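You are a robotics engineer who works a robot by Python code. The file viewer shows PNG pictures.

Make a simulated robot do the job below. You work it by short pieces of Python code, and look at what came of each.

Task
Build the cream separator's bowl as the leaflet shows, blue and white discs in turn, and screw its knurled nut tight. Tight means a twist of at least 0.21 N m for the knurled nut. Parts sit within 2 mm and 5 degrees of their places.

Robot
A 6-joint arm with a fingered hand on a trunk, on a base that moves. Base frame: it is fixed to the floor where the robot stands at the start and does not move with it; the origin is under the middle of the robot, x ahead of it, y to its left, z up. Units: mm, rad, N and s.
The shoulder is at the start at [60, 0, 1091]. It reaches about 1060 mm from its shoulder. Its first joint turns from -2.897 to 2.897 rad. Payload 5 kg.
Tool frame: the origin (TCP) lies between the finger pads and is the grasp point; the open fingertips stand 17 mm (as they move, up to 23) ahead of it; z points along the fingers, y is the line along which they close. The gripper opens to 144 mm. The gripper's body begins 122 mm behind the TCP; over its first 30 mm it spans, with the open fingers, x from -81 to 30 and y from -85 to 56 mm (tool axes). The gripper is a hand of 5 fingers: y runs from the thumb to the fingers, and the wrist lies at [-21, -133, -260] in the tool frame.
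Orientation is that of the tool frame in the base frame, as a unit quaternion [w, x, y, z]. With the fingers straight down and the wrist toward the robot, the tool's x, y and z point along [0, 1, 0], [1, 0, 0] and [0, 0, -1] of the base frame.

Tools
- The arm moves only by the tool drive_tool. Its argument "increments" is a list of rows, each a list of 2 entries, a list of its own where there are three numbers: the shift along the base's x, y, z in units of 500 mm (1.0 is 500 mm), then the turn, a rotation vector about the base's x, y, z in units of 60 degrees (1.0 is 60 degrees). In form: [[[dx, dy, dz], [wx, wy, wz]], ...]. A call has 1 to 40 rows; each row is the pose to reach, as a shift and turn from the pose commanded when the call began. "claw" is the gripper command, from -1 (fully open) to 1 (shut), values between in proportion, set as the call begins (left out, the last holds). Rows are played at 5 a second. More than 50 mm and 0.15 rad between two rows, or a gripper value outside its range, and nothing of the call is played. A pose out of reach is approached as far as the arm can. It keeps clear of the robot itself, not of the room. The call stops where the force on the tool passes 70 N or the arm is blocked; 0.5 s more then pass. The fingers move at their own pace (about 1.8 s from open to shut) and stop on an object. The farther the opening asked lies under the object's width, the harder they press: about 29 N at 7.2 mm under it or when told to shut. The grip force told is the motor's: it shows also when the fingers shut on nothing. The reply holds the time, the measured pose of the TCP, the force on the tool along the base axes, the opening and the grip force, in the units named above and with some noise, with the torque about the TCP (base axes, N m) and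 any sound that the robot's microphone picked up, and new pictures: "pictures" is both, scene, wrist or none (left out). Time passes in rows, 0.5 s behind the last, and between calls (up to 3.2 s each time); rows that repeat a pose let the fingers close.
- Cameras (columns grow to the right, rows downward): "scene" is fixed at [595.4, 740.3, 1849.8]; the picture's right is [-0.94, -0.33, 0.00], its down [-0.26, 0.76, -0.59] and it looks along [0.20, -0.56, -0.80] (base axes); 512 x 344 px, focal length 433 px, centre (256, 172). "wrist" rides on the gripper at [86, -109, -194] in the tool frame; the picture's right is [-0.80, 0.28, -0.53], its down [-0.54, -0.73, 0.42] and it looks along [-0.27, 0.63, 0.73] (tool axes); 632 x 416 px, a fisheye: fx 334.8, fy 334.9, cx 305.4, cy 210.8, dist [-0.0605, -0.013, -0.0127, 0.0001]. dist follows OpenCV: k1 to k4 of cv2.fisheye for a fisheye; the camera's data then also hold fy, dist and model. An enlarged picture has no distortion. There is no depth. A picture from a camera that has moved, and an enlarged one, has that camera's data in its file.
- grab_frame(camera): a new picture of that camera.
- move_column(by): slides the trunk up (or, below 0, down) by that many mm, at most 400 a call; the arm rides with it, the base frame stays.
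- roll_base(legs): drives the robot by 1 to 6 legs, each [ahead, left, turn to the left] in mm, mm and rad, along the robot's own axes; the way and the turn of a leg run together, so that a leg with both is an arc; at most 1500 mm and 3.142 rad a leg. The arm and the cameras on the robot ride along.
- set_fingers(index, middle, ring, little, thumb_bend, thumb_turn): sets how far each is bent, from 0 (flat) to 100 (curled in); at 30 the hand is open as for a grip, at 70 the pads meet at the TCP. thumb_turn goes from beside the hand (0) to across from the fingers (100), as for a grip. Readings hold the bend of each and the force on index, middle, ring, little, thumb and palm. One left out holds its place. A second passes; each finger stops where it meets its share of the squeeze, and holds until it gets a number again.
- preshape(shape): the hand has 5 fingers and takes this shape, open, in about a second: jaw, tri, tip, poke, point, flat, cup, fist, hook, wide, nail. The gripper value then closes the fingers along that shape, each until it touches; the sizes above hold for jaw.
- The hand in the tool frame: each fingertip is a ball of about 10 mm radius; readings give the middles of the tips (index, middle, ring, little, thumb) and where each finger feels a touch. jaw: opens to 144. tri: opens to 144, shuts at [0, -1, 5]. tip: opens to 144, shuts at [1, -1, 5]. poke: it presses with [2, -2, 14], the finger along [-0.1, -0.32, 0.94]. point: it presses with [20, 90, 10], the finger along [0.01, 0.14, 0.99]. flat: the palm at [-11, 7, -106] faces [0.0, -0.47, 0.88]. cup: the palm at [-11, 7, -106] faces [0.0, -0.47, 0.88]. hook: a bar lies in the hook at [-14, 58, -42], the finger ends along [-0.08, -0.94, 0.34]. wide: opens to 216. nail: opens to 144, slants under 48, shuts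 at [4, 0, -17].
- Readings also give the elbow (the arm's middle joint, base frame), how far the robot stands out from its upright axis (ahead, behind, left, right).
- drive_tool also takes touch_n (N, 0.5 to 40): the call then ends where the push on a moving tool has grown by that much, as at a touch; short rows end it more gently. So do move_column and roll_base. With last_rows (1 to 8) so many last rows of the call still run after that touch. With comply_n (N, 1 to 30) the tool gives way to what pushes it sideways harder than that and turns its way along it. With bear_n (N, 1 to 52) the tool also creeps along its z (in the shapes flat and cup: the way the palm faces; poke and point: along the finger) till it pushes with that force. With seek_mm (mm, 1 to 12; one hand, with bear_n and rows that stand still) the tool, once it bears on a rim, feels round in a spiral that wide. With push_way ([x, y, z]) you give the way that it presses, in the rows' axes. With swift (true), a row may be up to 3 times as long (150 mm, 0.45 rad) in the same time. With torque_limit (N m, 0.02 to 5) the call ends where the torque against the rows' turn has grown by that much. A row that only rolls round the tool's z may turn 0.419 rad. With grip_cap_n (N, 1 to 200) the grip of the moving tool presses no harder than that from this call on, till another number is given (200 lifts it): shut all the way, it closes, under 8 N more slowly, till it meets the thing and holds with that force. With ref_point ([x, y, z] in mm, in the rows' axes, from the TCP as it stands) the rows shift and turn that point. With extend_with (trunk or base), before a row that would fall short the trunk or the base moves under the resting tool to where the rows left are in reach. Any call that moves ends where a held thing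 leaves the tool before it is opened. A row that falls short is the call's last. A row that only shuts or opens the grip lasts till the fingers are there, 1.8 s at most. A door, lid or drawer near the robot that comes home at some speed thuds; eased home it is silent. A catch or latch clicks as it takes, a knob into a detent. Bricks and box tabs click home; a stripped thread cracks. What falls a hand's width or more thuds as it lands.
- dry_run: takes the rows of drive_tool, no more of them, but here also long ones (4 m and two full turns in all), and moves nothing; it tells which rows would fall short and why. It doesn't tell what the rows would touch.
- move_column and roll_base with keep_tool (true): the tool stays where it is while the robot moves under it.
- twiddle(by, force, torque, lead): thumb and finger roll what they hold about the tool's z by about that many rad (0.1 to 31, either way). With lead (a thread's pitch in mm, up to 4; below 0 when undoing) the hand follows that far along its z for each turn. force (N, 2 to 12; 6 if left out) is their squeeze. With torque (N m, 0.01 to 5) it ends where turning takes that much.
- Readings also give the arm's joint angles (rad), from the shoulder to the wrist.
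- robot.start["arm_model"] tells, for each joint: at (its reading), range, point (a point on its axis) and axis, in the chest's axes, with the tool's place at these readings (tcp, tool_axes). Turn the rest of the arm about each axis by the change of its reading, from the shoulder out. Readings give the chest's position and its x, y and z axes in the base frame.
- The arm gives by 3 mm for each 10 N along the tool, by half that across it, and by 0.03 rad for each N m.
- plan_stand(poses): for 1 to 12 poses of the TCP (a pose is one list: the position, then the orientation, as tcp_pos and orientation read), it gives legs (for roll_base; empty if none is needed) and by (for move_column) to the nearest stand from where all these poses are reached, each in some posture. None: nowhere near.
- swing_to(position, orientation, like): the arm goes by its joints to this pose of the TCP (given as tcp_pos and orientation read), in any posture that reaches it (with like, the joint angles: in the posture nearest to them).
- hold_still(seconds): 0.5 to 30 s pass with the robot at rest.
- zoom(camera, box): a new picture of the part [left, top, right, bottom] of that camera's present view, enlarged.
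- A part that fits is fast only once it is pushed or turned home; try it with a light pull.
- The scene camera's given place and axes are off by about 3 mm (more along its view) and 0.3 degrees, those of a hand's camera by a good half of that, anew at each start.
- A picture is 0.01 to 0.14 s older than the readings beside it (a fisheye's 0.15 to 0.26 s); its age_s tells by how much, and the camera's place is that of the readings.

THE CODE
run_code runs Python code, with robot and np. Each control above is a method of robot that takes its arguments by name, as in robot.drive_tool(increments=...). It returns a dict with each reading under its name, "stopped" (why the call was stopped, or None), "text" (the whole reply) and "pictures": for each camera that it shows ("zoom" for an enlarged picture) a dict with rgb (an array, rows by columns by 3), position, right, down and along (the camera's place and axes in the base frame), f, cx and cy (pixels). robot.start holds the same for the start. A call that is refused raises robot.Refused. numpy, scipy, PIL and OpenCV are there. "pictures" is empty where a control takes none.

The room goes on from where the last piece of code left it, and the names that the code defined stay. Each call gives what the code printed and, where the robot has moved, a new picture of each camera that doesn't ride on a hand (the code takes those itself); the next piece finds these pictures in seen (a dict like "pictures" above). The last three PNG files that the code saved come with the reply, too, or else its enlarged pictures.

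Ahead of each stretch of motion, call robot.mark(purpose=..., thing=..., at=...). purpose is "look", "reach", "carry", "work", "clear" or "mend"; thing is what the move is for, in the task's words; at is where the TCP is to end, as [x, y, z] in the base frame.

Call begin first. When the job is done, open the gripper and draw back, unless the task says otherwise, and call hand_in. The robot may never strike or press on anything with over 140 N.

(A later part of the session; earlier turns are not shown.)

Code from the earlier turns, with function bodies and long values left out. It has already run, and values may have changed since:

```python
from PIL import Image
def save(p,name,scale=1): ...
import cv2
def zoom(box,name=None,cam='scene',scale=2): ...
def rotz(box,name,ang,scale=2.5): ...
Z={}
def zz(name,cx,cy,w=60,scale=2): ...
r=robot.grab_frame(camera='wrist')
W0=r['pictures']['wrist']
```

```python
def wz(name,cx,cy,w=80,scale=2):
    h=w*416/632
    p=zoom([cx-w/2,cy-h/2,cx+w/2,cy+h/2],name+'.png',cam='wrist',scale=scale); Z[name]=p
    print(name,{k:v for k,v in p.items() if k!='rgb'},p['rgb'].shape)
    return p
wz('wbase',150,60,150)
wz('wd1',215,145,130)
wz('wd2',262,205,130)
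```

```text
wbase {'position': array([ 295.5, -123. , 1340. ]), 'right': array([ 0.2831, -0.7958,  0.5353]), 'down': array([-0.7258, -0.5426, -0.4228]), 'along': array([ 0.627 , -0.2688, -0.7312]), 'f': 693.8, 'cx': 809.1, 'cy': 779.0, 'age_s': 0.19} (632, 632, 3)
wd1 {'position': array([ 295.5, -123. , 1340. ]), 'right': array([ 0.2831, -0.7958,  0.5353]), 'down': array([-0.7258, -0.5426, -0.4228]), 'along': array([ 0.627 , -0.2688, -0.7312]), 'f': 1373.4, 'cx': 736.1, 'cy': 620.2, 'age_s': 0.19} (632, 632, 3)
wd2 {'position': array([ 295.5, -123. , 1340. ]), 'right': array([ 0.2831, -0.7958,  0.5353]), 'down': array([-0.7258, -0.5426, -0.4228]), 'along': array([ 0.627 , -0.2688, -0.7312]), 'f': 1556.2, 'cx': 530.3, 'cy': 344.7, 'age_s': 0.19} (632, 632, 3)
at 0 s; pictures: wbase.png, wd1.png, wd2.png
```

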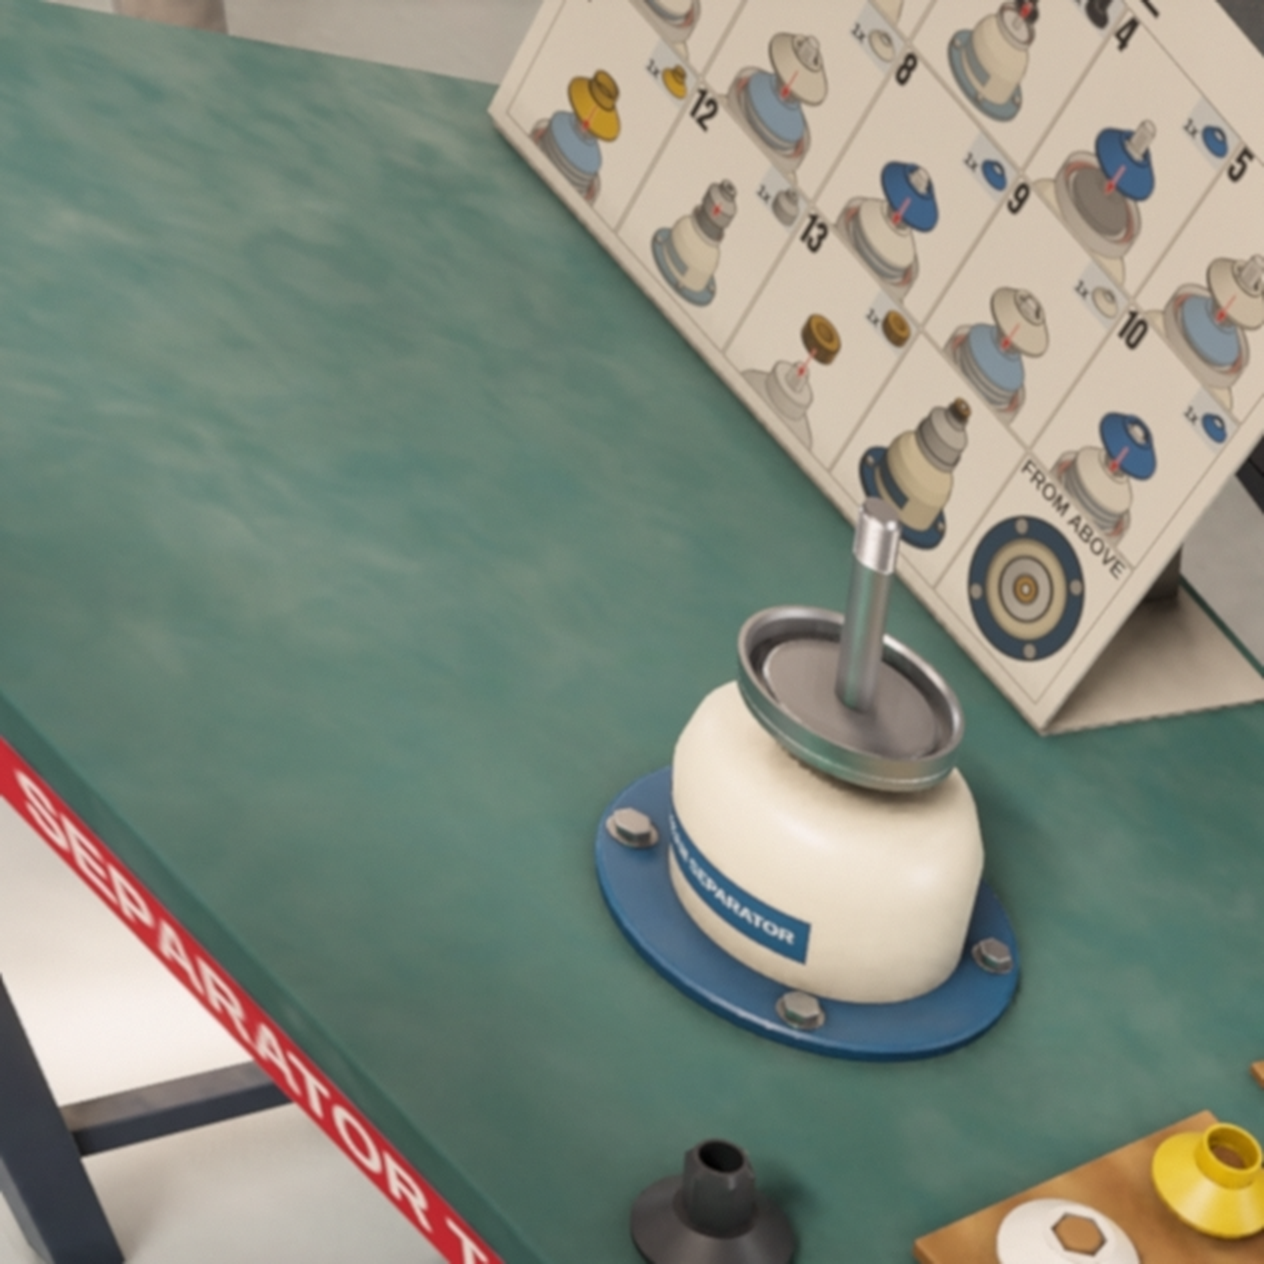

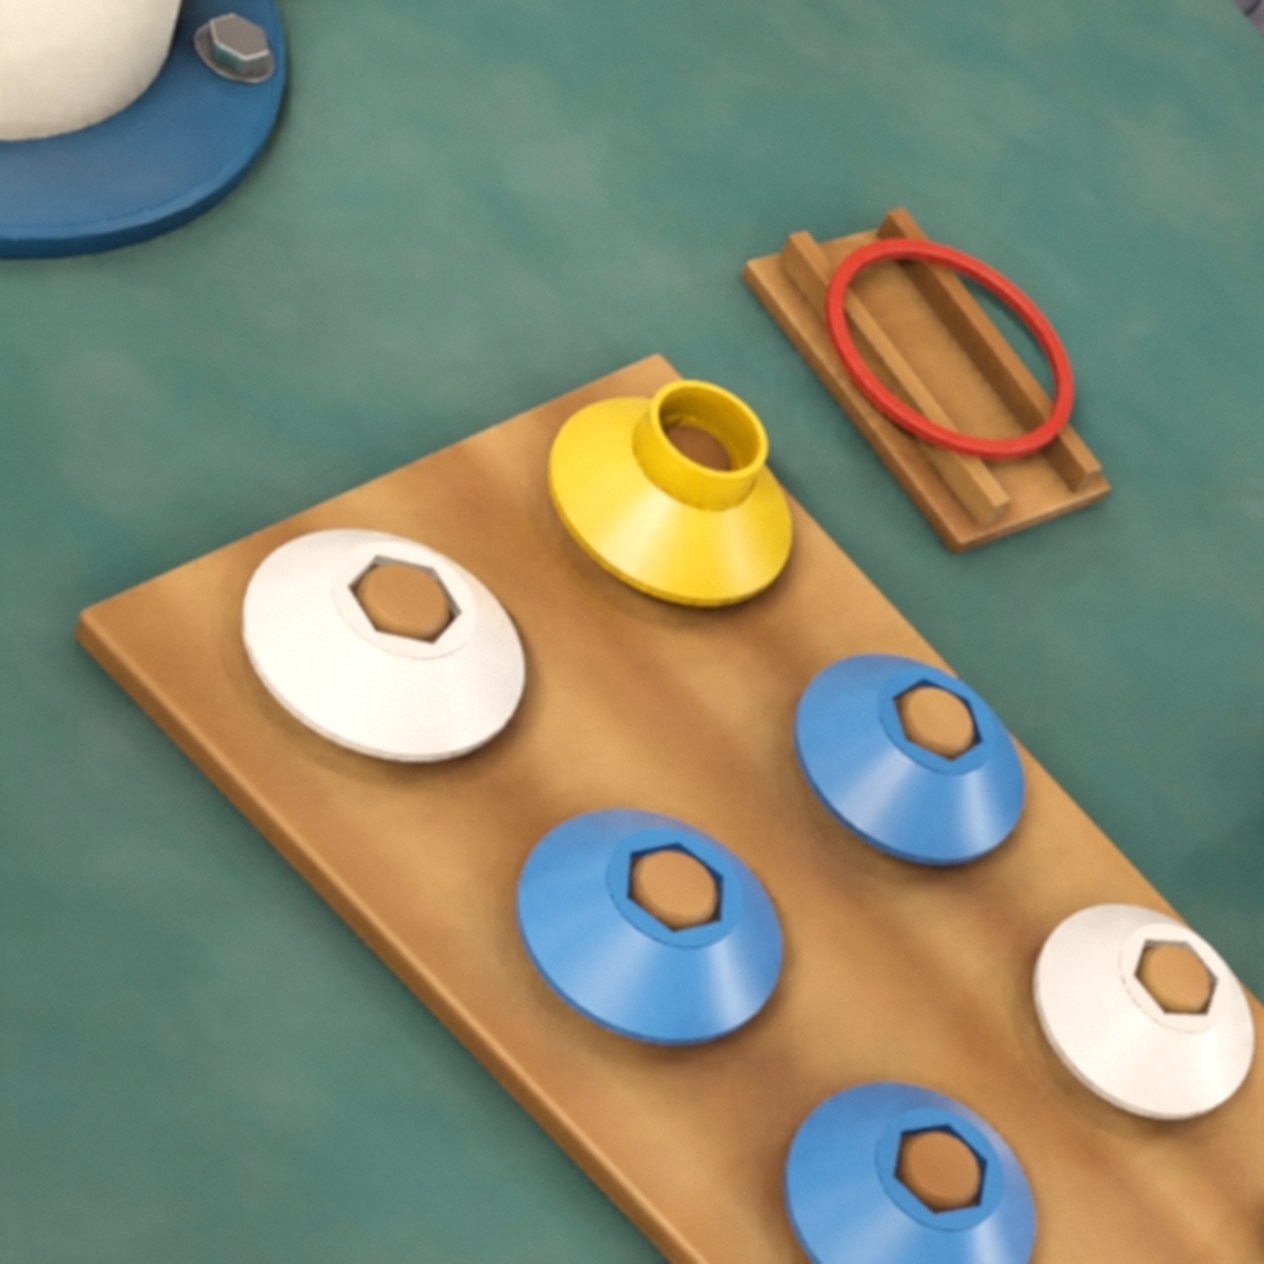

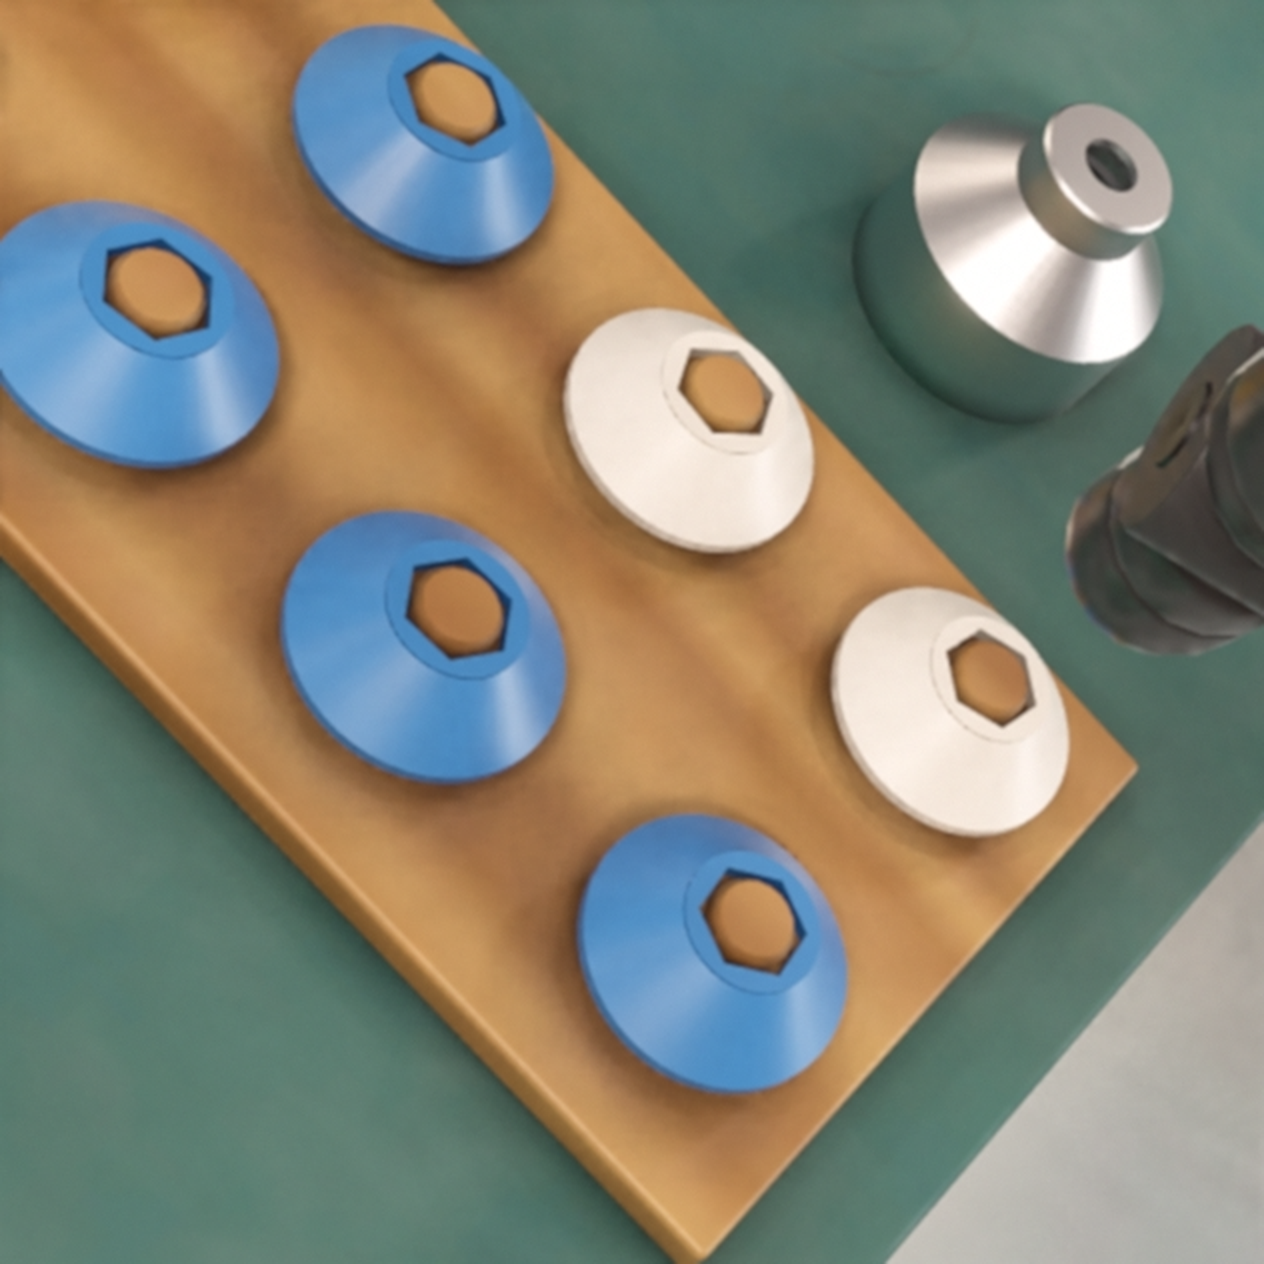

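```python
wz('wdist',120,140,70)
wz('wring',243,110,70)
wz('whood',301,163,70)
```

```text
wdist {'position': array([ 295.5, -123. , 1340. ]), 'right': array([ 0.2831, -0.7958,  0.5353]), 'down': array([-0.7258, -0.5426, -0.4228]), 'along': array([ 0.627 , -0.2688, -0.7312]), 'f': 1783.8, 'cx': 1513.3, 'cy': 777.6, 'age_s': 0.19} (632, 632, 3)
wring {'position': array([ 295.5, -123. , 1340. ]), 'right': array([ 0.2831, -0.7958,  0.5353]), 'down': array([-0.7258, -0.5426, -0.4228]), 'along': array([ 0.627 , -0.2688, -0.7312]), 'f': 2357.6, 'cx': 791.9, 'cy': 1075.8, 'age_s': 0.19} (632, 632, 3)
whood {'position': array([ 295.5, -123. , 1340. ]), 'right': array([ 0.2831, -0.7958,  0.5353]), 'down': array([-0.7258, -0.5426, -0.4228]), 'along': array([ 0.627 , -0.2688, -0.7312]), 'f': 2357.6, 'cx': 348.0, 'cy': 658.2, 'age_s': 0.19} (632, 632, 3)
at 0 s; pictures: wdist.png, wring.png, whood.png
```

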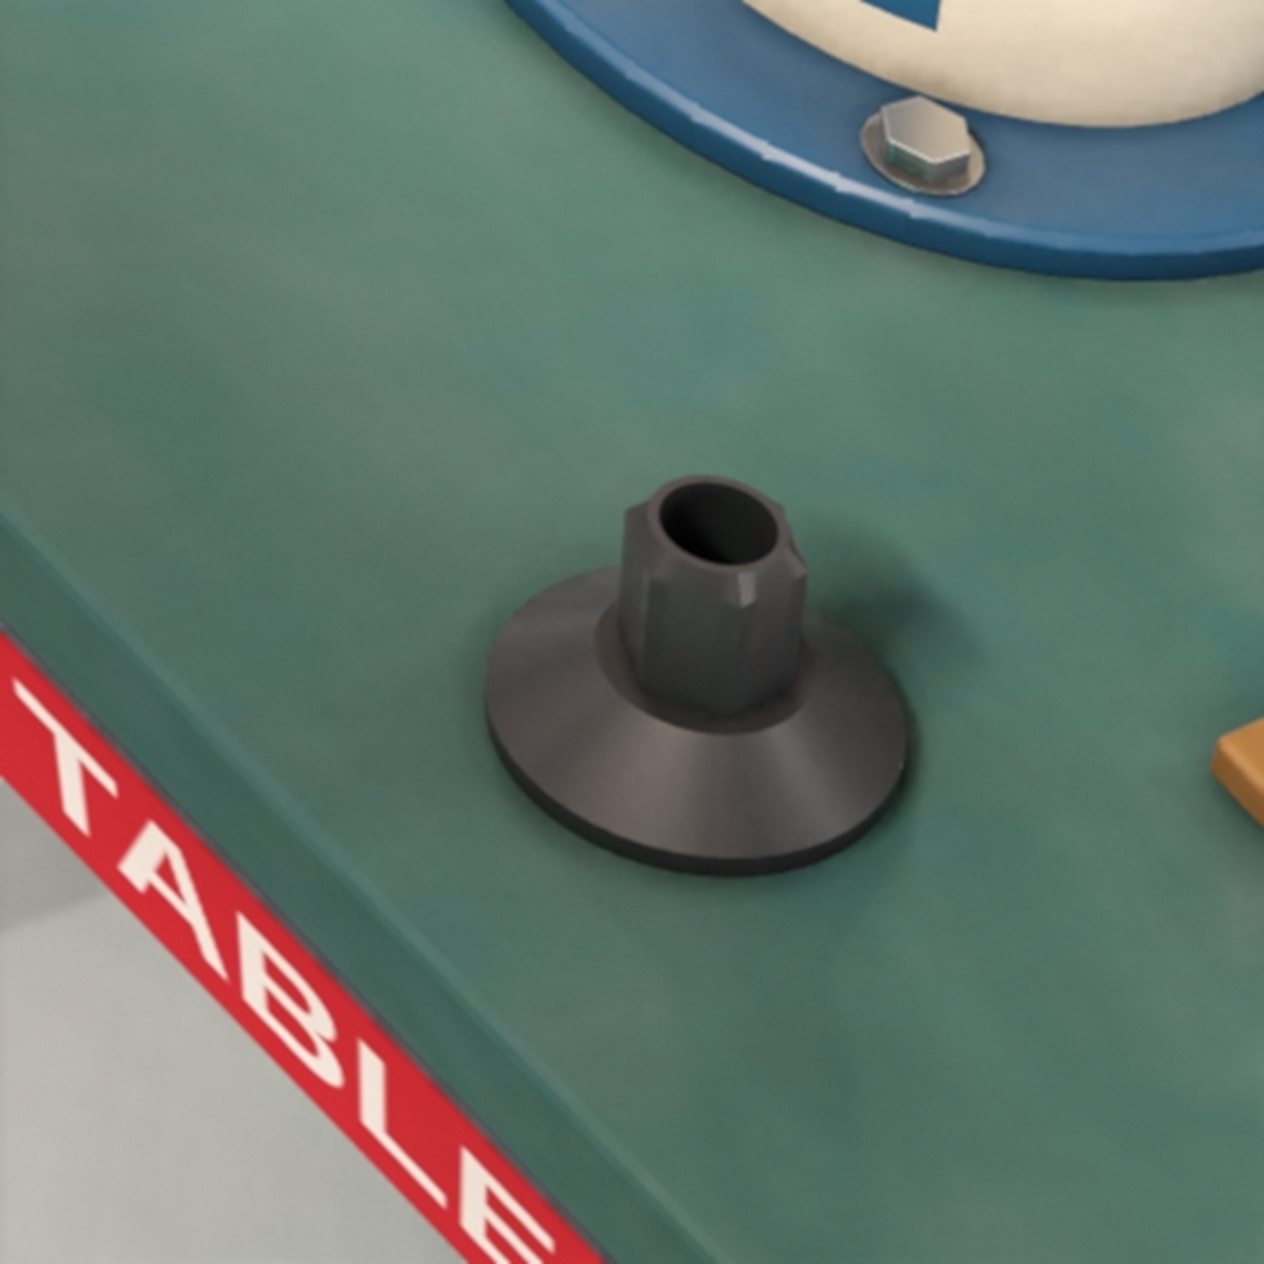

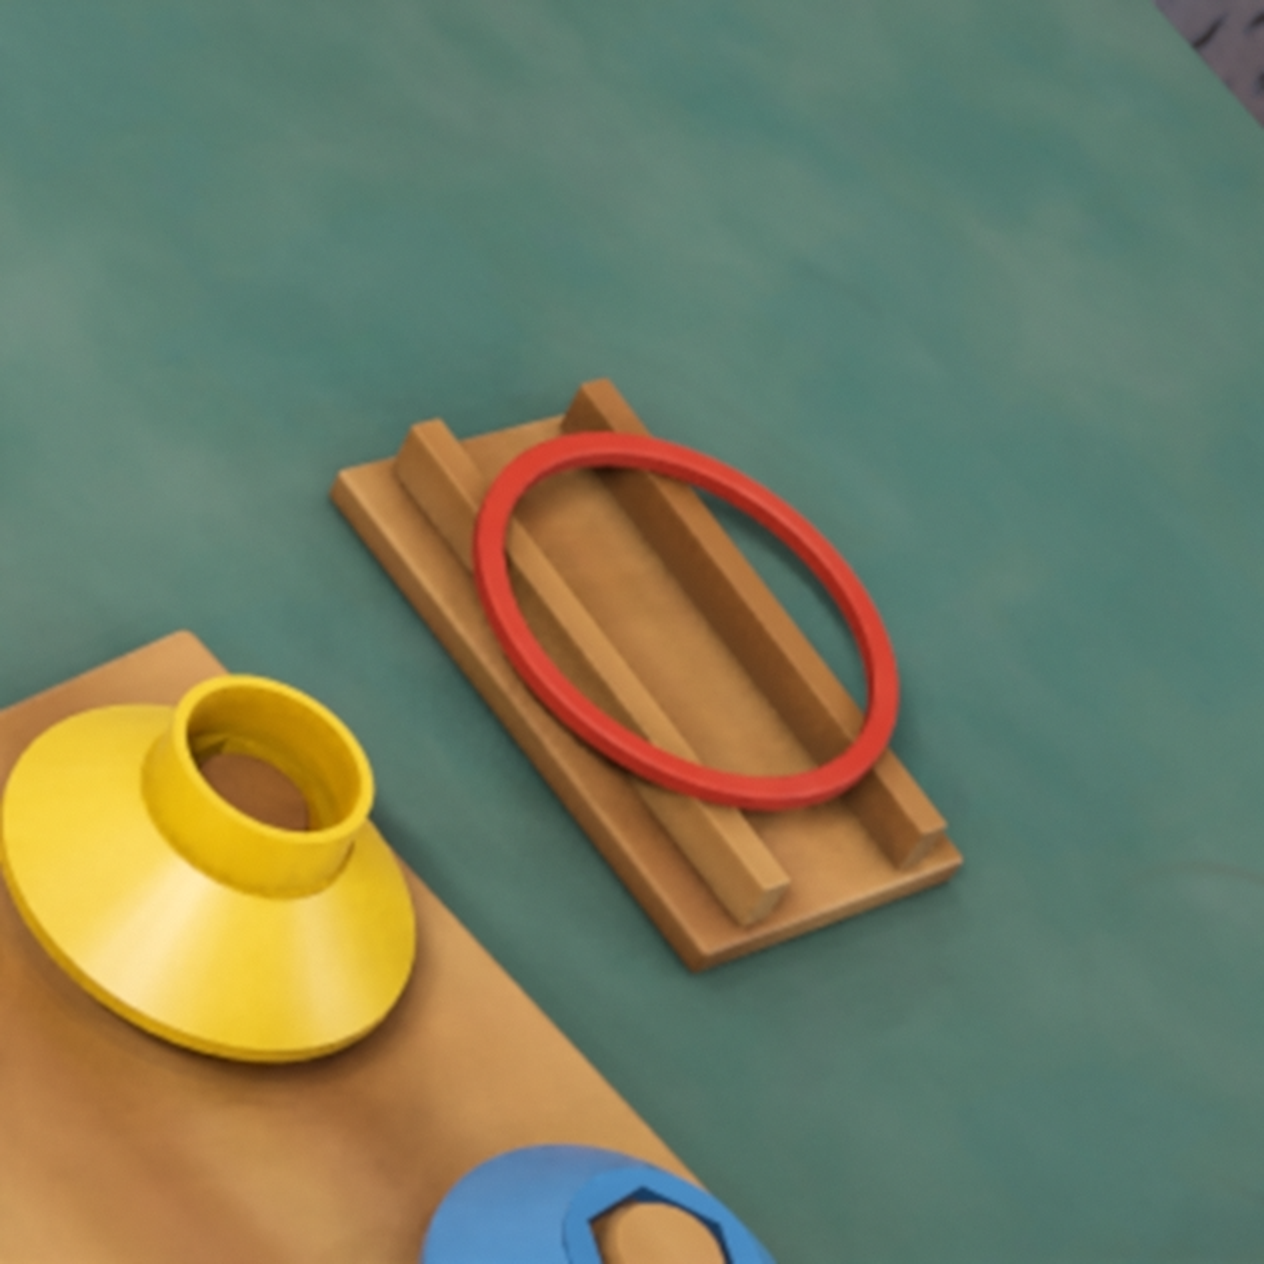

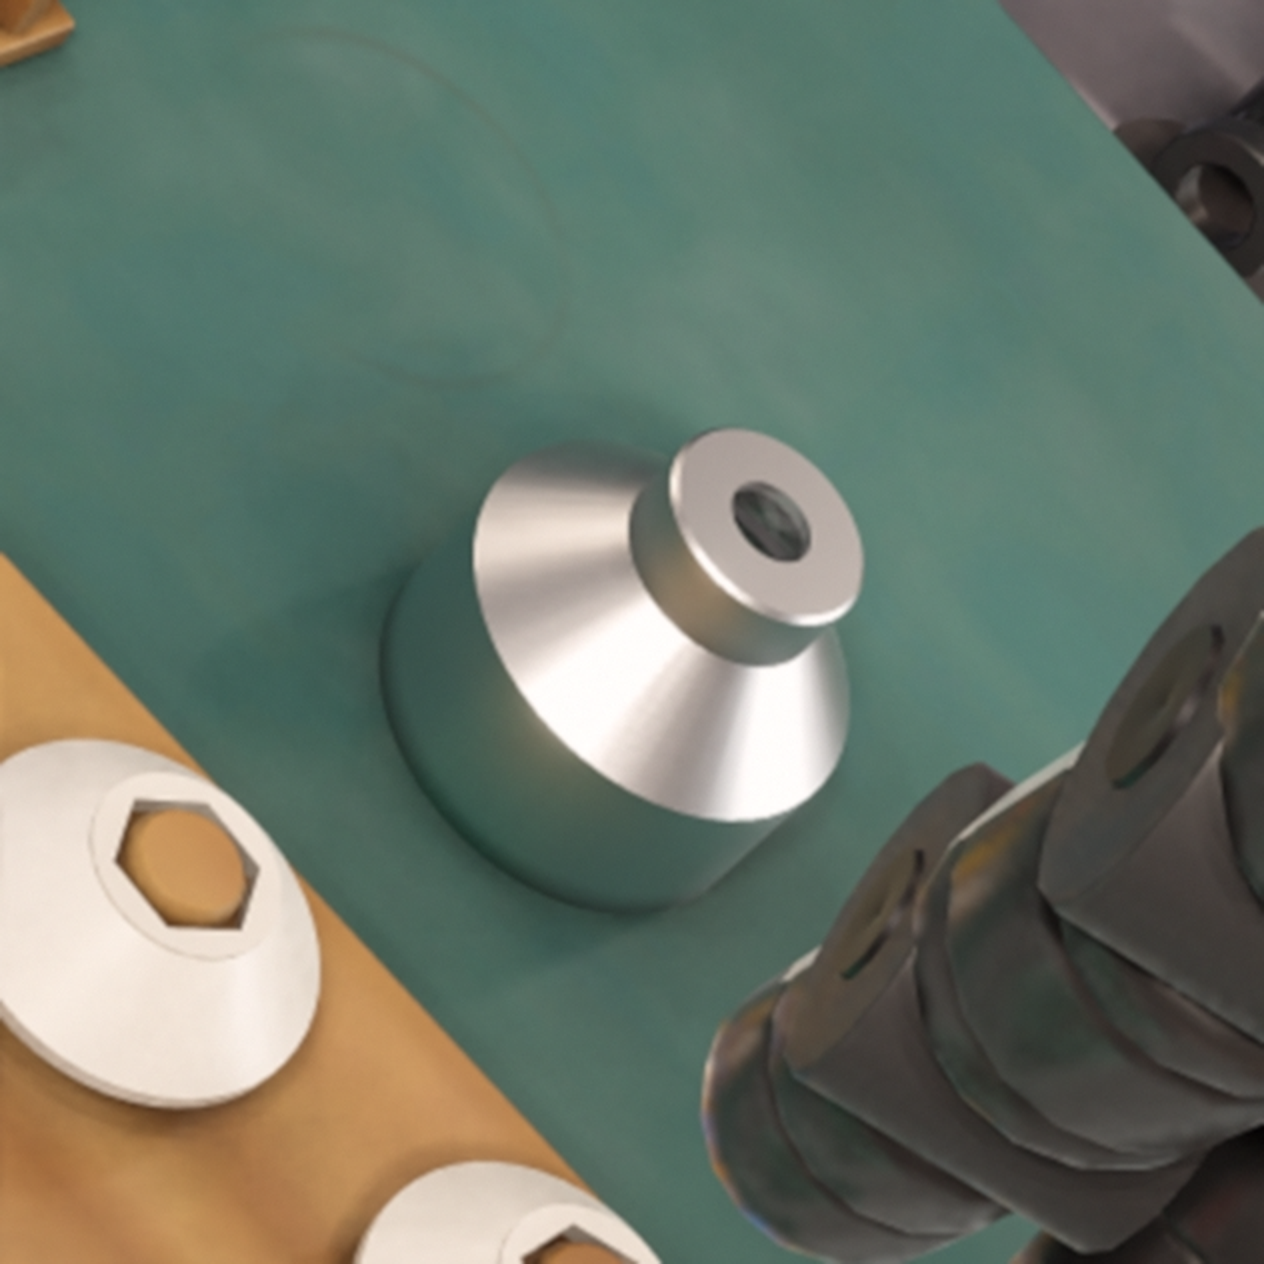

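```python
def ray(p,u,v,s=2):
    if isinstance(p,str): p=Z[p]
    u=u/s; v=v/s
    x=(u-p['cx'])/p['f']; y=(v-p['cy'])/p.get('fy',p['f'])
    if p.get('model')=='fisheye':
        q=cv2.fisheye.undistortPoints(np.array([[[x,y]]],float),np.eye(3),np.array(p['dist']))[0,0]; x,y=q
    d=np.array(p['along'])+x*np.array(p['right'])+y*np.array(p['down'])
    return np.array(p['position'],float),d/np.linalg.norm(d)
def proj(p,X,s=2):
    if isinstance(p,str): p=Z[p]
    X=np.atleast_2d(X)-p['position']
    c=np.stack([X@p['right'],X@p['down'],X@p['along']],1)
    if p.get('model')=='fisheye':
        r=np.hypot(c[:,0],c[:,1]); th=np.arctan2(r,c[:,2]); k=p['dist']
        td=th*(1+k[0]*th**2+k[1]*th**4+k[2]*th**6+k[3]*th**8)
        xy=c[:,:2]/np.maximum(r,1e-9)[:,None]*td[:,None]
    else: xy=c[:,:2]/c[:,2:]
    return (xy*[p['f'],p.get('fy',p['f'])]+[p['cx'],p['cy']])*s
def tri(*obs):
    A=np.zeros((3,3));b=np.zeros(3);R=[]
    for o in obs:
        c,d=ray(*o);M=np.eye(3)-np.outer(d,d);A+=M;b+=M@c;R.append((c,M))
    X=np.linalg.solve(A,b)
    return X,[float(np.linalg.norm(M@(X-c))) for c,M in R]
def onz(p,u,v,z,s=2):
    c,d=ray(p,u,v,s); return c+d*(z-c[2])/d[2]
np.set_printoptions(precision=1,suppress=True)
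pts={
'spindle top':[('base',513,126),('wbase',880,511)],
'bolt R':[('base',732,415),('wdist',925,128)],
'bolt B':[('base',546,637),('wbase',631,823)],
'dist top':[('dist',539,206),('wdist',718,522)],
'hood top':[('hood',517,197),('whood',771,521)],
'ring c':[('ring',512,302),('wring',688,616)],
'ringrail1':[('ring',745,219),('wring',787,884)],
'ringboard':[('ring',447,583),('wring',339,474)],
'yel top':[('d1',271,248),('wring',274,758)],
'W1':[('d1',577,447),('wd1',404,598)],
'B1':[('d1',756,231),('wd1',675,886)],
'B2':[('d1',454,69),('wd1',937,719)],
'B3':[('d2',588,461),('wd2',459,608)],
'B4':[('d2',745,268),('wd2',753,920)],
'W2':[('d2',290,309),('wd2',726,391)],
'W3':[('d2',453,126),('wd2',990,678)],
'board c1':[('d1',34,376),('wd1',659,354)],
'board c2':[('d2',937,324),('wd2',705,1255)],
'board c3':[('d2',386,56),('wd2',1138,766)],
'nut':[('nut',535,347),(W0,497,564)],
}
P={}
for k,v in pts.items():
    X,e=tri(*v);P[k]=X;print(k,X,np.round(e,1))
```

```text
spindle top [799.5 158.6 992.7] [4.4 4.4]
bolt R [736.1 126.6 818.3] [5.1 5.1]
bolt B [767.1 222.5 817.1] [4.7 4.7]
dist top [624.   84.7 852.4] [5.2 5.2]
hood top [ 836.6 -256.9  866.9] [5.2 5.2]
ring c [891.3 -76.2 822.5] [5.4 5.4]
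ringrail1 [ 858.2 -111.5  819.5] [5.4 5.4]
ringboard [884.8 -21.6 808.7] [5.7 5.7]
yel top [781.2 -47.9 853.3] [5.2 5.2]
W1 [696.  -21.5 842.6] [5.4 5.4]
B1 [ 671.  -100.9  843.1] [5.5 5.5]
B2 [ 755.8 -127.1  843.7] [5.3 5.3]
B3 [ 646.  -180.2  843.7] [5.7 5.7]
B4 [ 621.3 -259.   844.8] [5.4 5.4]
W2 [ 731.  -206.3  844.1] [5.5 5.5]
W3 [ 705.9 -284.9  844.9] [5.3 5.3]
board c1 [833.1 -21.2 812.7] [5.5 5.5]
board c2 [ 569.6 -285.8  814.7] [6. 6.]
board c3 [ 733.3 -335.7  815.7] [5.6 5.6]
nut [ 528.4 -260.6  817.9] [5.6 5.6]
at 0 s; pictures: none, as the robot has not moved
```

```python
from scipy.spatial.transform import Rotation as Rot
np.set_printoptions(precision=4,suppress=True)
for i in range(4):
    r=robot.grab_frame(camera='wrist'); p=r['pictures']['wrist']; print(p['position'],p['along'],p['right'],r.get('tcp_pos'),r.get('orientation'))
print(r['text'],r.keys())
def Rdown(yaw):  # yaw: direction of tool y in the base xy plane (deg)
    return Rot.from_euler('z',yaw,degrees=True)*Rot.from_matrix(np.array([[0,1,0],[1,0,0],[0,0,-1]]).T)
def quat(R): q=R.as_quat(); return [q[3],q[0],q[1],q[2]]
def q2R(q): return Rot.from_quat([q[1],q[2],q[3],q[0]])
cur=np.array(robot.start['tcp_pos']); curR=q2R(robot.start['orientation'])
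def dry(poses,c=None,cR=None):
    c=cur if c is None else c; cR=curR if cR is None else cR
    rows=[[list((np.array(p)-c)/500),list((Rdown(y)*cR.inv()).as_rotvec()/(np.pi/3))] for p,y in poses]
    return robot.dry_run(increments=rows)
for y in (-60,-30,0,30,60):
    print(y,dry([((891,-76,900),y),((891,-76,835),y)])['text'])
    print(y,dry([((800,158,1060),y),((800,158,940),y)])['text'])
```

```text
[ 295.5 -123.  1340. ] [ 0.627  -0.2688 -0.7312] [ 0.2831 -0.7958  0.5353] None None
[ 295.5 -123.  1340. ] [ 0.627  -0.2688 -0.7312] [ 0.2831 -0.7958  0.5353] None None
[ 295.5 -123.  1340. ] [ 0.627  -0.2688 -0.7312] [ 0.2831 -0.7958  0.5353] None None
[ 295.5 -123.  1340. ] [ 0.627  -0.2688 -0.7312] [ 0.2831 -0.7958  0.5353] None None
taken dict_keys(['stopped', 'text', 'taken', 'pictures'])
-60 every row is in reach
fingertips at the last pose, as now bent (base frame): [[939.0, -141.0, 830.0], [917.0, -154.0, 829.0], [898.0, -167.0, 835.0], [877.0, -175.0, 861.0], [849.0, -4.0, 832.0]]
-60 every row is in reach
fingertips at the last pose, as now bent (base frame): [[848.0, 93.0, 935.0], [826.0, 80.0, 934.0], [807.0, 67.0, 940.0], [786.0, 59.0, 966.0], [758.0, 230.0, 937.0]]
-30 every row is in reach
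fingertips at the last pose, as now bent (base frame): [[965.0, -108.0, 830.0], [953.0, -130.0, 829.0], [943.0, -151.0, 835.0], [929.0, -168.0, 861.0], [818.0, -34.0, 832.0]]
-30 every row is in reach
fingertips at the last pose, as now bent (base frame): [[874.0, 126.0, 935.0], [862.0, 104.0, 934.0], [852.0, 83.0, 940.0], [838.0, 66.0, 966.0], [727.0, 200.0, 937.0]]
0 every row is in reach
fingertips at the last pose, as now bent (base frame): [[971.0, -66.0, 830.0], [972.0, -91.0, 829.0], [973.0, -114.0, 835.0], [970.0, -136.0, 861.0], [807.0, -75.0, 832.0]]
0 every row is in reach
fingertips at the last pose, as now bent (base frame): [[880.0, 168.0, 935.0], [881.0, 143.0, 934.0], [882.0, 120.0, 940.0], [879.0, 98.0, 966.0], [716.0, 159.0, 937.0]]
30 every row is in reach
fingertips at the last pose, as now bent (base frame): [[956.0, -27.0, 830.0], [969.0, -48.0, 829.0], [982.0, -68.0, 835.0], [990.0, -88.0, 861.0], [818.0, -117.0, 832.0]]
30 every row is in reach
fingertips at the last pose, as now bent (base frame): [[865.0, 207.0, 935.0], [878.0, 186.0, 934.0], [891.0, 166.0, 940.0], [899.0, 146.0, 966.0], [727.0, 117.0, 937.0]]
60 would fall short: row 1, 2 (row 1: the arm is stretched; short by 42.0 mm and 0.087 rad; no clear posture reaches the last pose from here; it does with the base 100.0 mm ahead and 0.0 to the left; it does with the tool turned by [0.14, -0.506, 0.0] rad about the base axes; with extend_with the robot looks for a place from which the rows are in reach)
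fingertips at the last pose, as now bent (base frame): [[923.0, -1.0, 830.0], [945.0, -12.0, 829.0], [966.0, -23.0, 835.0], [983.0, -37.0, 861.0], [849.0, -147.0, 832.0]]
60 every row is in reach
fingertips at the last pose, as now bent (base frame): [[832.0, 233.0, 935.0], [854.0, 222.0, 934.0], [875.0, 211.0, 940.0], [892.0, 197.0, 966.0], [758.0, 87.0, 937.0]]
at 0 s; pictures: scene
```

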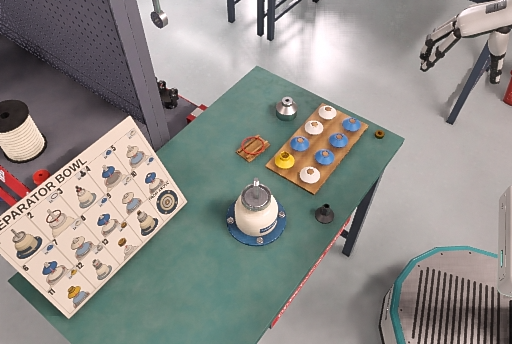

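```python
from scipy.optimize import least_squares
np.set_printoptions(precision=2,suppress=True,linewidth=150)
CAL={'scene':np.zeros(6),'wrist':np.zeros(6)}  # shift (camera axes, mm), rotvec (camera axes, mrad)
def camname(p): return 'scene' if np.linalg.norm(np.array(p['position'])-[595.4,740.3,1849.8])<1 else 'wrist'
def corr(p,cal=None):
    if isinstance(p,str): p=Z[p]
    cal=CAL if cal is None else cal
    c=cal[camname(p)]
    M=np.stack([p['right'],p['down'],p['along']],1)
    U,_,Vt=np.linalg.svd(M); M=U@Vt
    M2=M@Rot.from_rotvec(c[3:]/1000).as_matrix()
    q=dict(p); q['position']=np.array(p['position'])+M@c[:3]; q['right'],q['down'],q['along']=M2.T
    return q
names=[k for k in pts if k not in('nut',)]
def res(x):
    cal={'scene':x[:6],'wrist':x[6:12]}; out=[]
    X=x[12:].reshape(-1,3)
    for k,Xk in zip(names,X):
        for (n,u,v) in pts[k]:
            p=corr(n,cal); d=np.linalg.norm(Xk-p['position'])
            out+=list((proj(p,Xk)[0]-[u,v])*d/(2*p['f'])/0.3)
    zs=np.array([X[names.index(k)][2] for k in('W1','W2','W3','B1','B2','B3','B4')]); out+=list((zs-zs.mean())/0.2)
    out+=list(x[:6]/[3,3,5,5,5,5])+list(x[6:12]/[1.7,1.7,2.5,3,3,3])
    return np.array(out)
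x0=np.r_[np.zeros(12),np.concatenate([P[k] for k in names])]
s=least_squares(res,x0,loss='soft_l1'); print(s.x[:12],np.std(s.fun))
CAL={'scene':s.x[:6],'wrist':s.x[6:12]}
for k,X in zip(names,s.x[12:].reshape(-1,3)): P[k]=X; print(k,X)
P['nut']=tri(*[(corr(n),u,v) for n,u,v in pts['nut']])[0]; print(P['nut'])
S0=robot.start['pictures']['scene']
def zat(cam,X,w,base=None,name=None,scale=2):
    if cam=='scene': b=S0; Wd,Ht=512,344; h=w*344/512
    else: b=base; Wd,Ht=632,416; h=w
    u,v=proj(corr(b),X,1)[0]
    l=min(max(u-w/2,0),Wd-w); t=min(max(v-h/2,0),Ht-h)
    p=zoom([float(l),float(t),float(l+w),float(t+h)],name+'.png' if name else None,cam=cam,scale=scale)
    return p
V0={}
for k in ['W1','W2','W3','B1','B2','B3','B4','yel top','ring c','dist top','hood top','nut','spindle top']:
    X=P[k]-[0,0,{'dist top':25,'hood top':30,'spindle top':45}.get(k,8)]
    V0[k]=[zat('scene',X,85 if k=='spindle top' else 60),zat('wrist',X,60,W0)]
save(V0['spindle top'][0],'a.png',2);save(V0['spindle top'][1],'b.png',2);save(V0['nut'][1],'c.png',2)
```

```text
[-0.02 -0.42 -0.1   5.73 -5.79 -0.47 -0.13  0.02  0.03 -2.08  0.55 -0.55] 0.3668486757132126
spindle top [804.6  156.7  992.06]
bolt R [741.21 123.94 817.21]
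bolt B [771.92 220.1  816.06]
dist top [628.49  81.88 851.84]
hood top [ 845.44 -262.87  863.42]
ring c [898.97 -80.05 820.01]
ringrail1 [ 865.88 -115.66  816.77]
ringboard [891.99 -25.   806.46]
yel top [787.62 -51.32 851.45]
W1 [701.57 -24.67 841.12]
B1 [ 676.96 -104.67  841.11]
B2 [ 762.74 -131.2   841.13]
B3 [ 652.28 -184.82  841.1 ]
B4 [ 628.02 -264.88  841.12]
W2 [ 738.25 -211.34  841.08]
W3 [ 713.62 -291.25  841.07]
board c1 [839.85 -24.56 810.63]
board c2 [ 575.86 -291.96  810.91]
board c3 [ 741.84 -343.29  810.71]
[ 534.13 -266.07  814.91]
at 0 s; pictures: a.png, b.png, c.png
```

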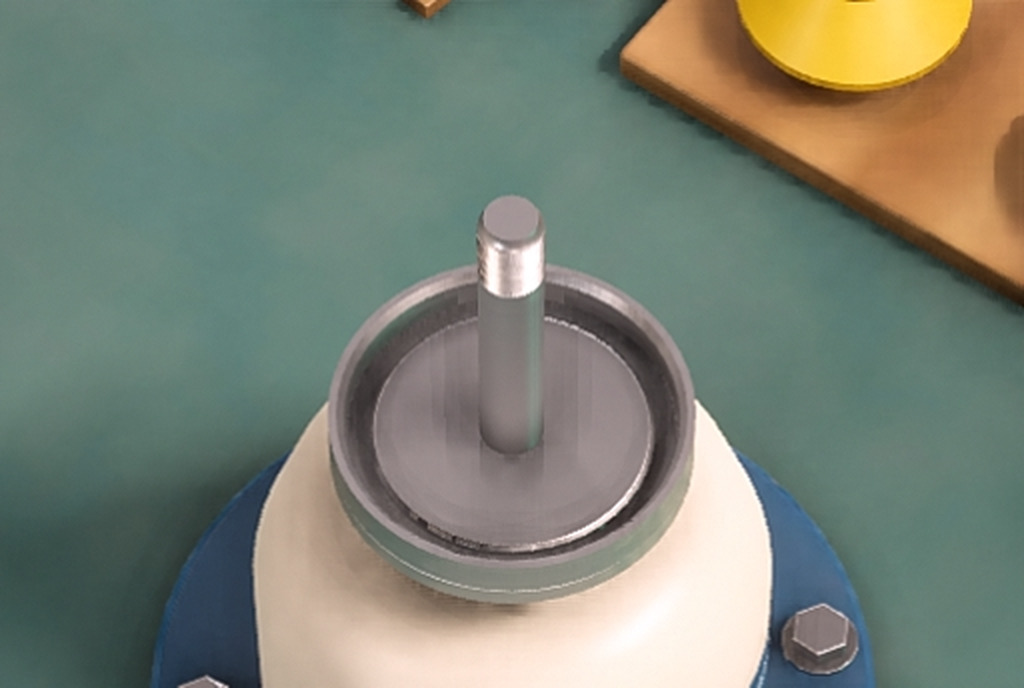

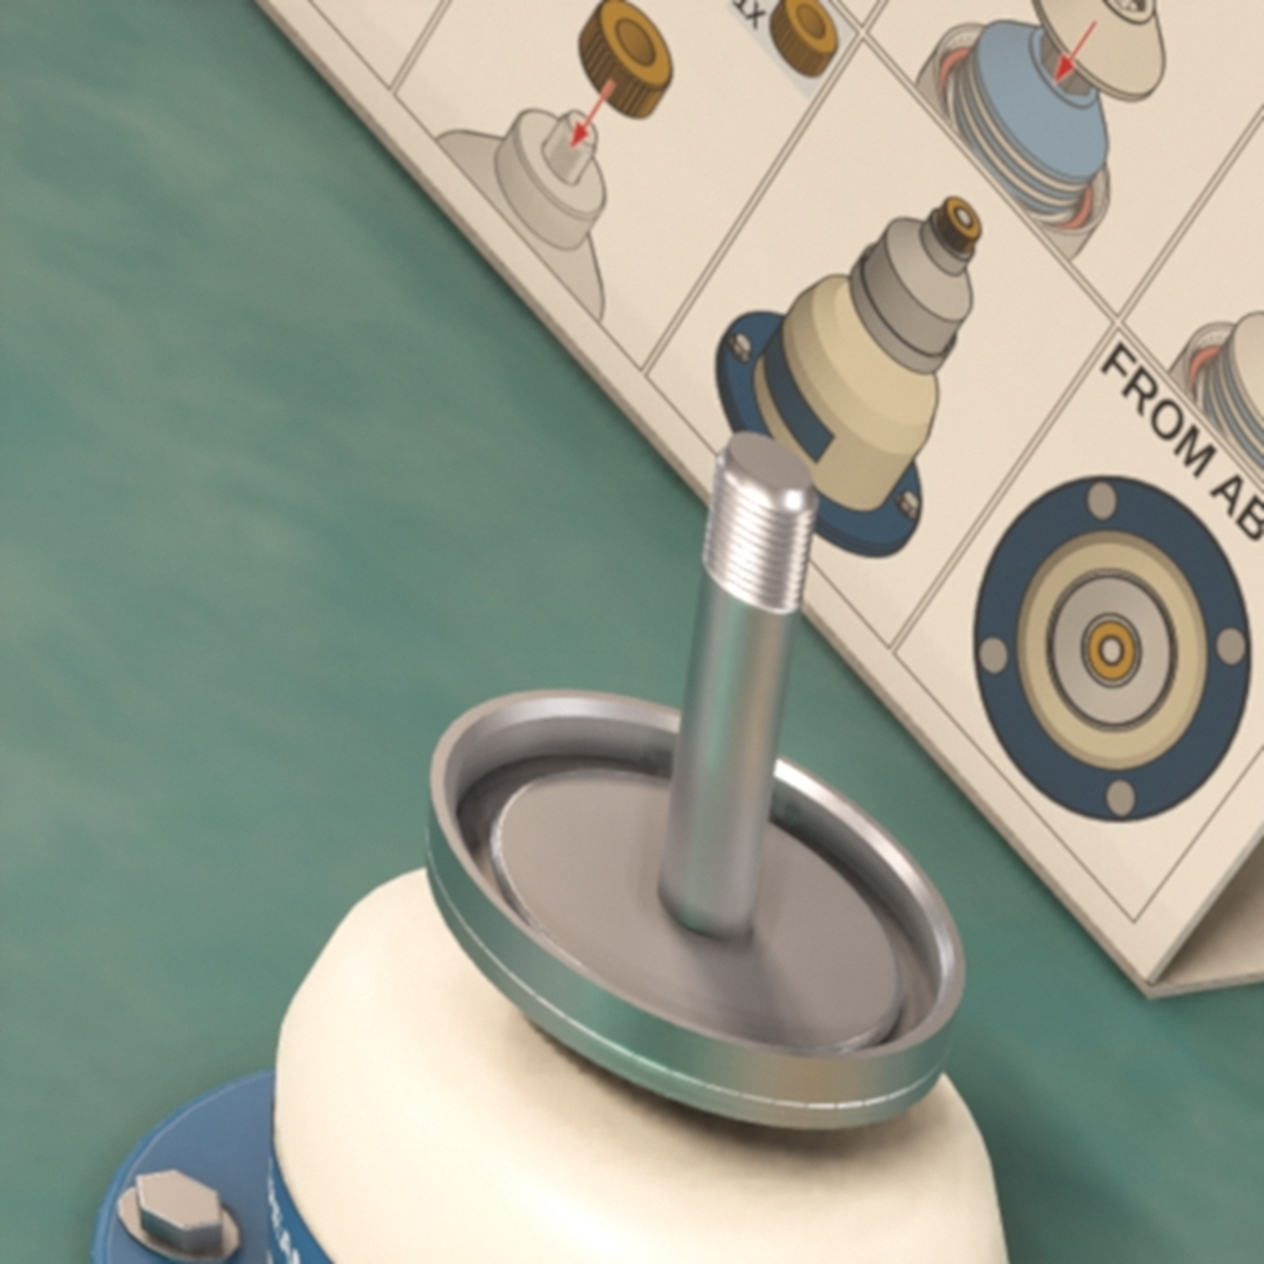

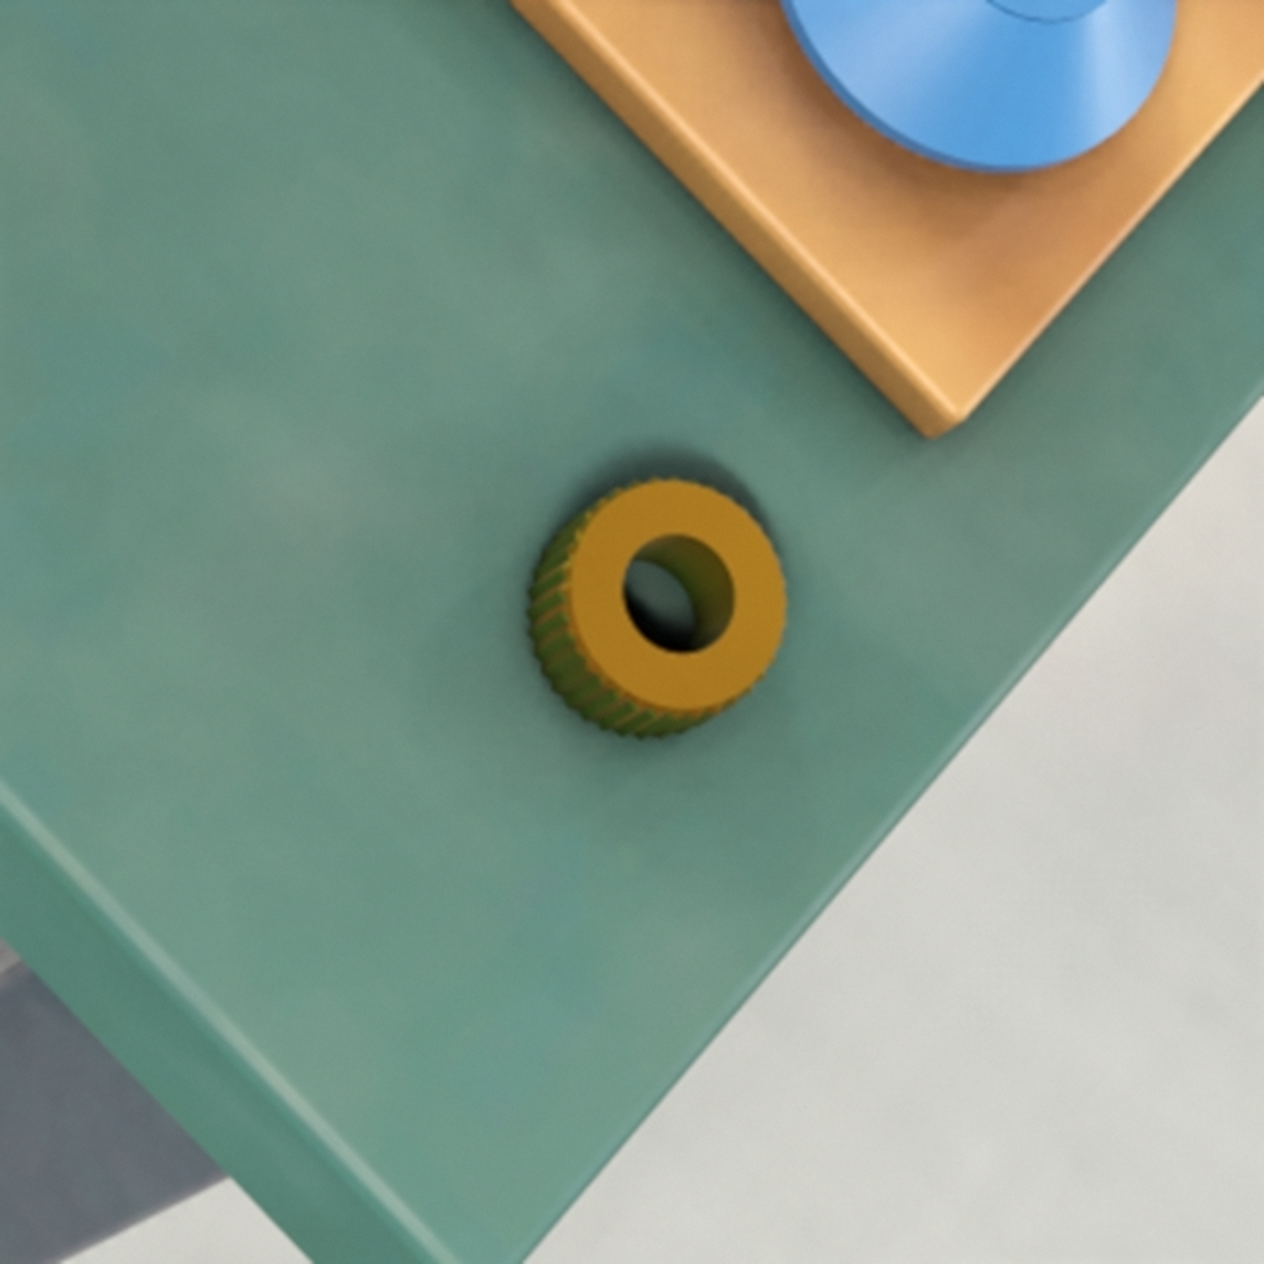

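```python
from scipy.ndimage import map_coordinates, gaussian_filter
def circ(c,r,n=72,a0=0,a1=360):
    a=np.radians(np.linspace(a0,a1,n,endpoint=(a1-a0<360))); return np.array(c)+np.stack([r*np.cos(a),r*np.sin(a),0*a],1)
def hexp(c,af,ang,n=8,m=0.15):
    R=af/np.sqrt(3); out=[]
    for i in range(6):
        a=np.radians(ang+60*i);b=a+np.pi/3
        A=np.array([np.cos(a),np.sin(a),0])*R;B=np.array([np.cos(b),np.sin(b),0])*R
        for t in np.linspace(m,1-m,n): out.append(A+(B-A)*t)
    return np.array(c)+np.array(out)
def draw(p,curves,name,scale=2,crop=None,cal=True):
    q=corr(p) if cal else p
    im=cv2.resize(p['rgb'],None,fx=scale,fy=scale,interpolation=cv2.INTER_CUBIC).copy()
    cols=[(255,0,255),(0,255,0),(255,0,0),(0,255,255),(255,255,0),(255,128,0),(255,255,255)]
    for i,C in enumerate(curves):
        for u,v in proj(q,C,scale):
            if abs(u)<1e4 and abs(v)<1e4: cv2.circle(im,(int(round((u-.5)*16)),int(round((v-.5)*16))),20,cols[i%7],-1,cv2.LINE_AA,4)
    if crop: im=im[crop[1]:crop[3],crop[0]:crop[2]]
    if name: Image.fromarray(im).save(name)
    return im
def side(ims,name,h=700):
    ims=[cv2.resize(i,(int(i.shape[1]*h/i.shape[0]),h),interpolation=cv2.INTER_AREA if i.shape[0]>h else cv2.INTER_CUBIC) for i in ims]
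    Image.fromarray(np.concatenate(ims,1)).save(name)
def edges(p,q,C,T,w):
    # find edges near the projected points C (tangent T), within w px
    if '_g' not in p: p['_g']=gaussian_filter(p['rgb'].astype(float),(0.7,0.7,0))
    g=p['_g']; uv=proj(q,C,1); t=proj(q,C+T*0.05,1)-uv; t/=np.linalg.norm(t,axis=1)[:,None]; n=np.stack([-t[:,1],t[:,0]],1)
    s=np.arange(-w-1,w+1.01,0.25); prof=0
    for o in(-1.5,0,1.5):
        Q=uv[:,None,:]+n[:,None,:]*s[None,:,None]+t[:,None,:]*o-0.5
        prof=prof+np.stack([map_coordinates(g[...,k],[Q[...,1],Q[...,0]],order=1,mode='nearest') for k in range(3)],-1)/3
    d=np.linalg.norm(prof[:,8:]-prof[:,:-8],axis=2)/2; ss=s[4:-4]
    dw=d*np.exp(-0.5*(ss/(1.2*w))**2)
    i=dw.argmax(1); ok=(i>0)&(i<len(ss)-1)&(d[np.arange(len(i)),i]>3)
    H,W=g.shape[:2]; ok&=(uv[:,0]>3)&(uv[:,1]>3)&(uv[:,0]<W-3)&(uv[:,1]<H-3)
    return uv+n*ss[i][:,None],n,ok
def azim(p,c): d=np.array(p['position'])-c; return np.degrees(np.arctan2(d[1],d[0]))
def arc(p,c,r,a0=-180,a1=180,n=60):
    az=azim(p,c); a=np.radians(az+np.linspace(a0,a1,n,endpoint=False))
    return np.array(c)+np.stack([r*np.cos(a),r*np.sin(a),0*a],1),np.stack([-np.sin(a),np.cos(a),0*a],1)
def hexs(c,af,ang,n=8):
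    C=hexp(c,af,ang,n); T=np.repeat([[np.cos(np.radians(ang+120+60*i)),np.sin(np.radians(ang+120+60*i)),0] for i in range(6)],n,0); return C,T
def fit(model,x0,views,ws=(5,3,2,1.5),prior=None,ret=False):
    # model(x,p)->list of (C,T)
    x=np.array(x0,float); qs=[corr(p) for p in views]
    for w in ws:
        E=[[edges(p,q,C,T,w) for C,T in model(x,q)] for p,q in zip(views,qs)]
        def f(x):
            o=[]
            for q,Ev in zip(qs,E):
                for (C,T),(e,n,ok) in zip(model(x,q),Ev): o.append((((proj(q,C,1)-e)*n).sum(1))[ok])
            if prior is not None: o.append(np.array(prior(x)))
            return np.concatenate(o)
        s=least_squares(f,x,loss='cauchy',f_scale=0.5); x=s.x
    st=(round(float(np.median(abs(s.fun))),2),round(float(np.mean(abs(s.fun)<0.7)),2),len(s.fun))
    return (x,st,E) if ret else (x,st)
# discs: x,y,ztop,af,ang,rhub,rrim,dz
def mdisc(x,q):
    c=x[:3]; return [hexs(c,x[3],x[4]),arc(q,c-[0,0,x[6]],x[5],-100,100)]
D={}
for k in ['W1','W2','W3','B1','B2','B3','B4']:
    best=None
    for ang in range(0,60,6):
        x,st=fit(lambda x,q:[hexs(x[:3],x[3],x[4])],[*P[k],21,ang],V0[k],ws=(4,2,1.5))
        if best is None or st[1]*st[2]>best[1][1]*best[1][2]: best=(x,st)
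    D[k]=best[0]; print(k,best)
k='W1'; x=D[k]
side([draw(v,[hexp(x[:3],x[3],x[4]),circ(x[:3],14),circ(x[:3]-[0,0,14],29.5)],None) for v in V0[k]],'a.png')
k='B4'; x=D[k]
side([draw(v,[hexp(x[:3],x[3],x[4]),circ(x[:3],14),circ(x[:3]-[0,0,14],29.5)],None) for v in V0[k]],'b.png')
```

```text
W1 (array([701.68, -24.88, 840.79,  20.64,  -0.04]), (0.25, 0.99, 96))
W2 (array([ 738.32, -211.33,  840.72,   20.62,    8.02]), (0.11, 1.0, 96))
W3 (array([ 713.66, -291.36,  840.87,   20.8 ,   33.25]), (0.1, 1.0, 96))
B1 (array([ 677.04, -104.86,  840.87,   20.82,   24.42]), (0.14, 1.0, 96))
B2 (array([ 762.88, -131.29,  840.73,   20.78,  -16.55]), (0.14, 1.0, 96))
B3 (array([ 652.5 , -184.82,  840.81,   20.76,   16.83]), (0.1, 1.0, 96))
B4 (array([ 627.89, -264.87,  840.9 ,   20.65,   -8.89]), (0.12, 1.0, 96))
at 0 s; pictures: a.png, b.png
```

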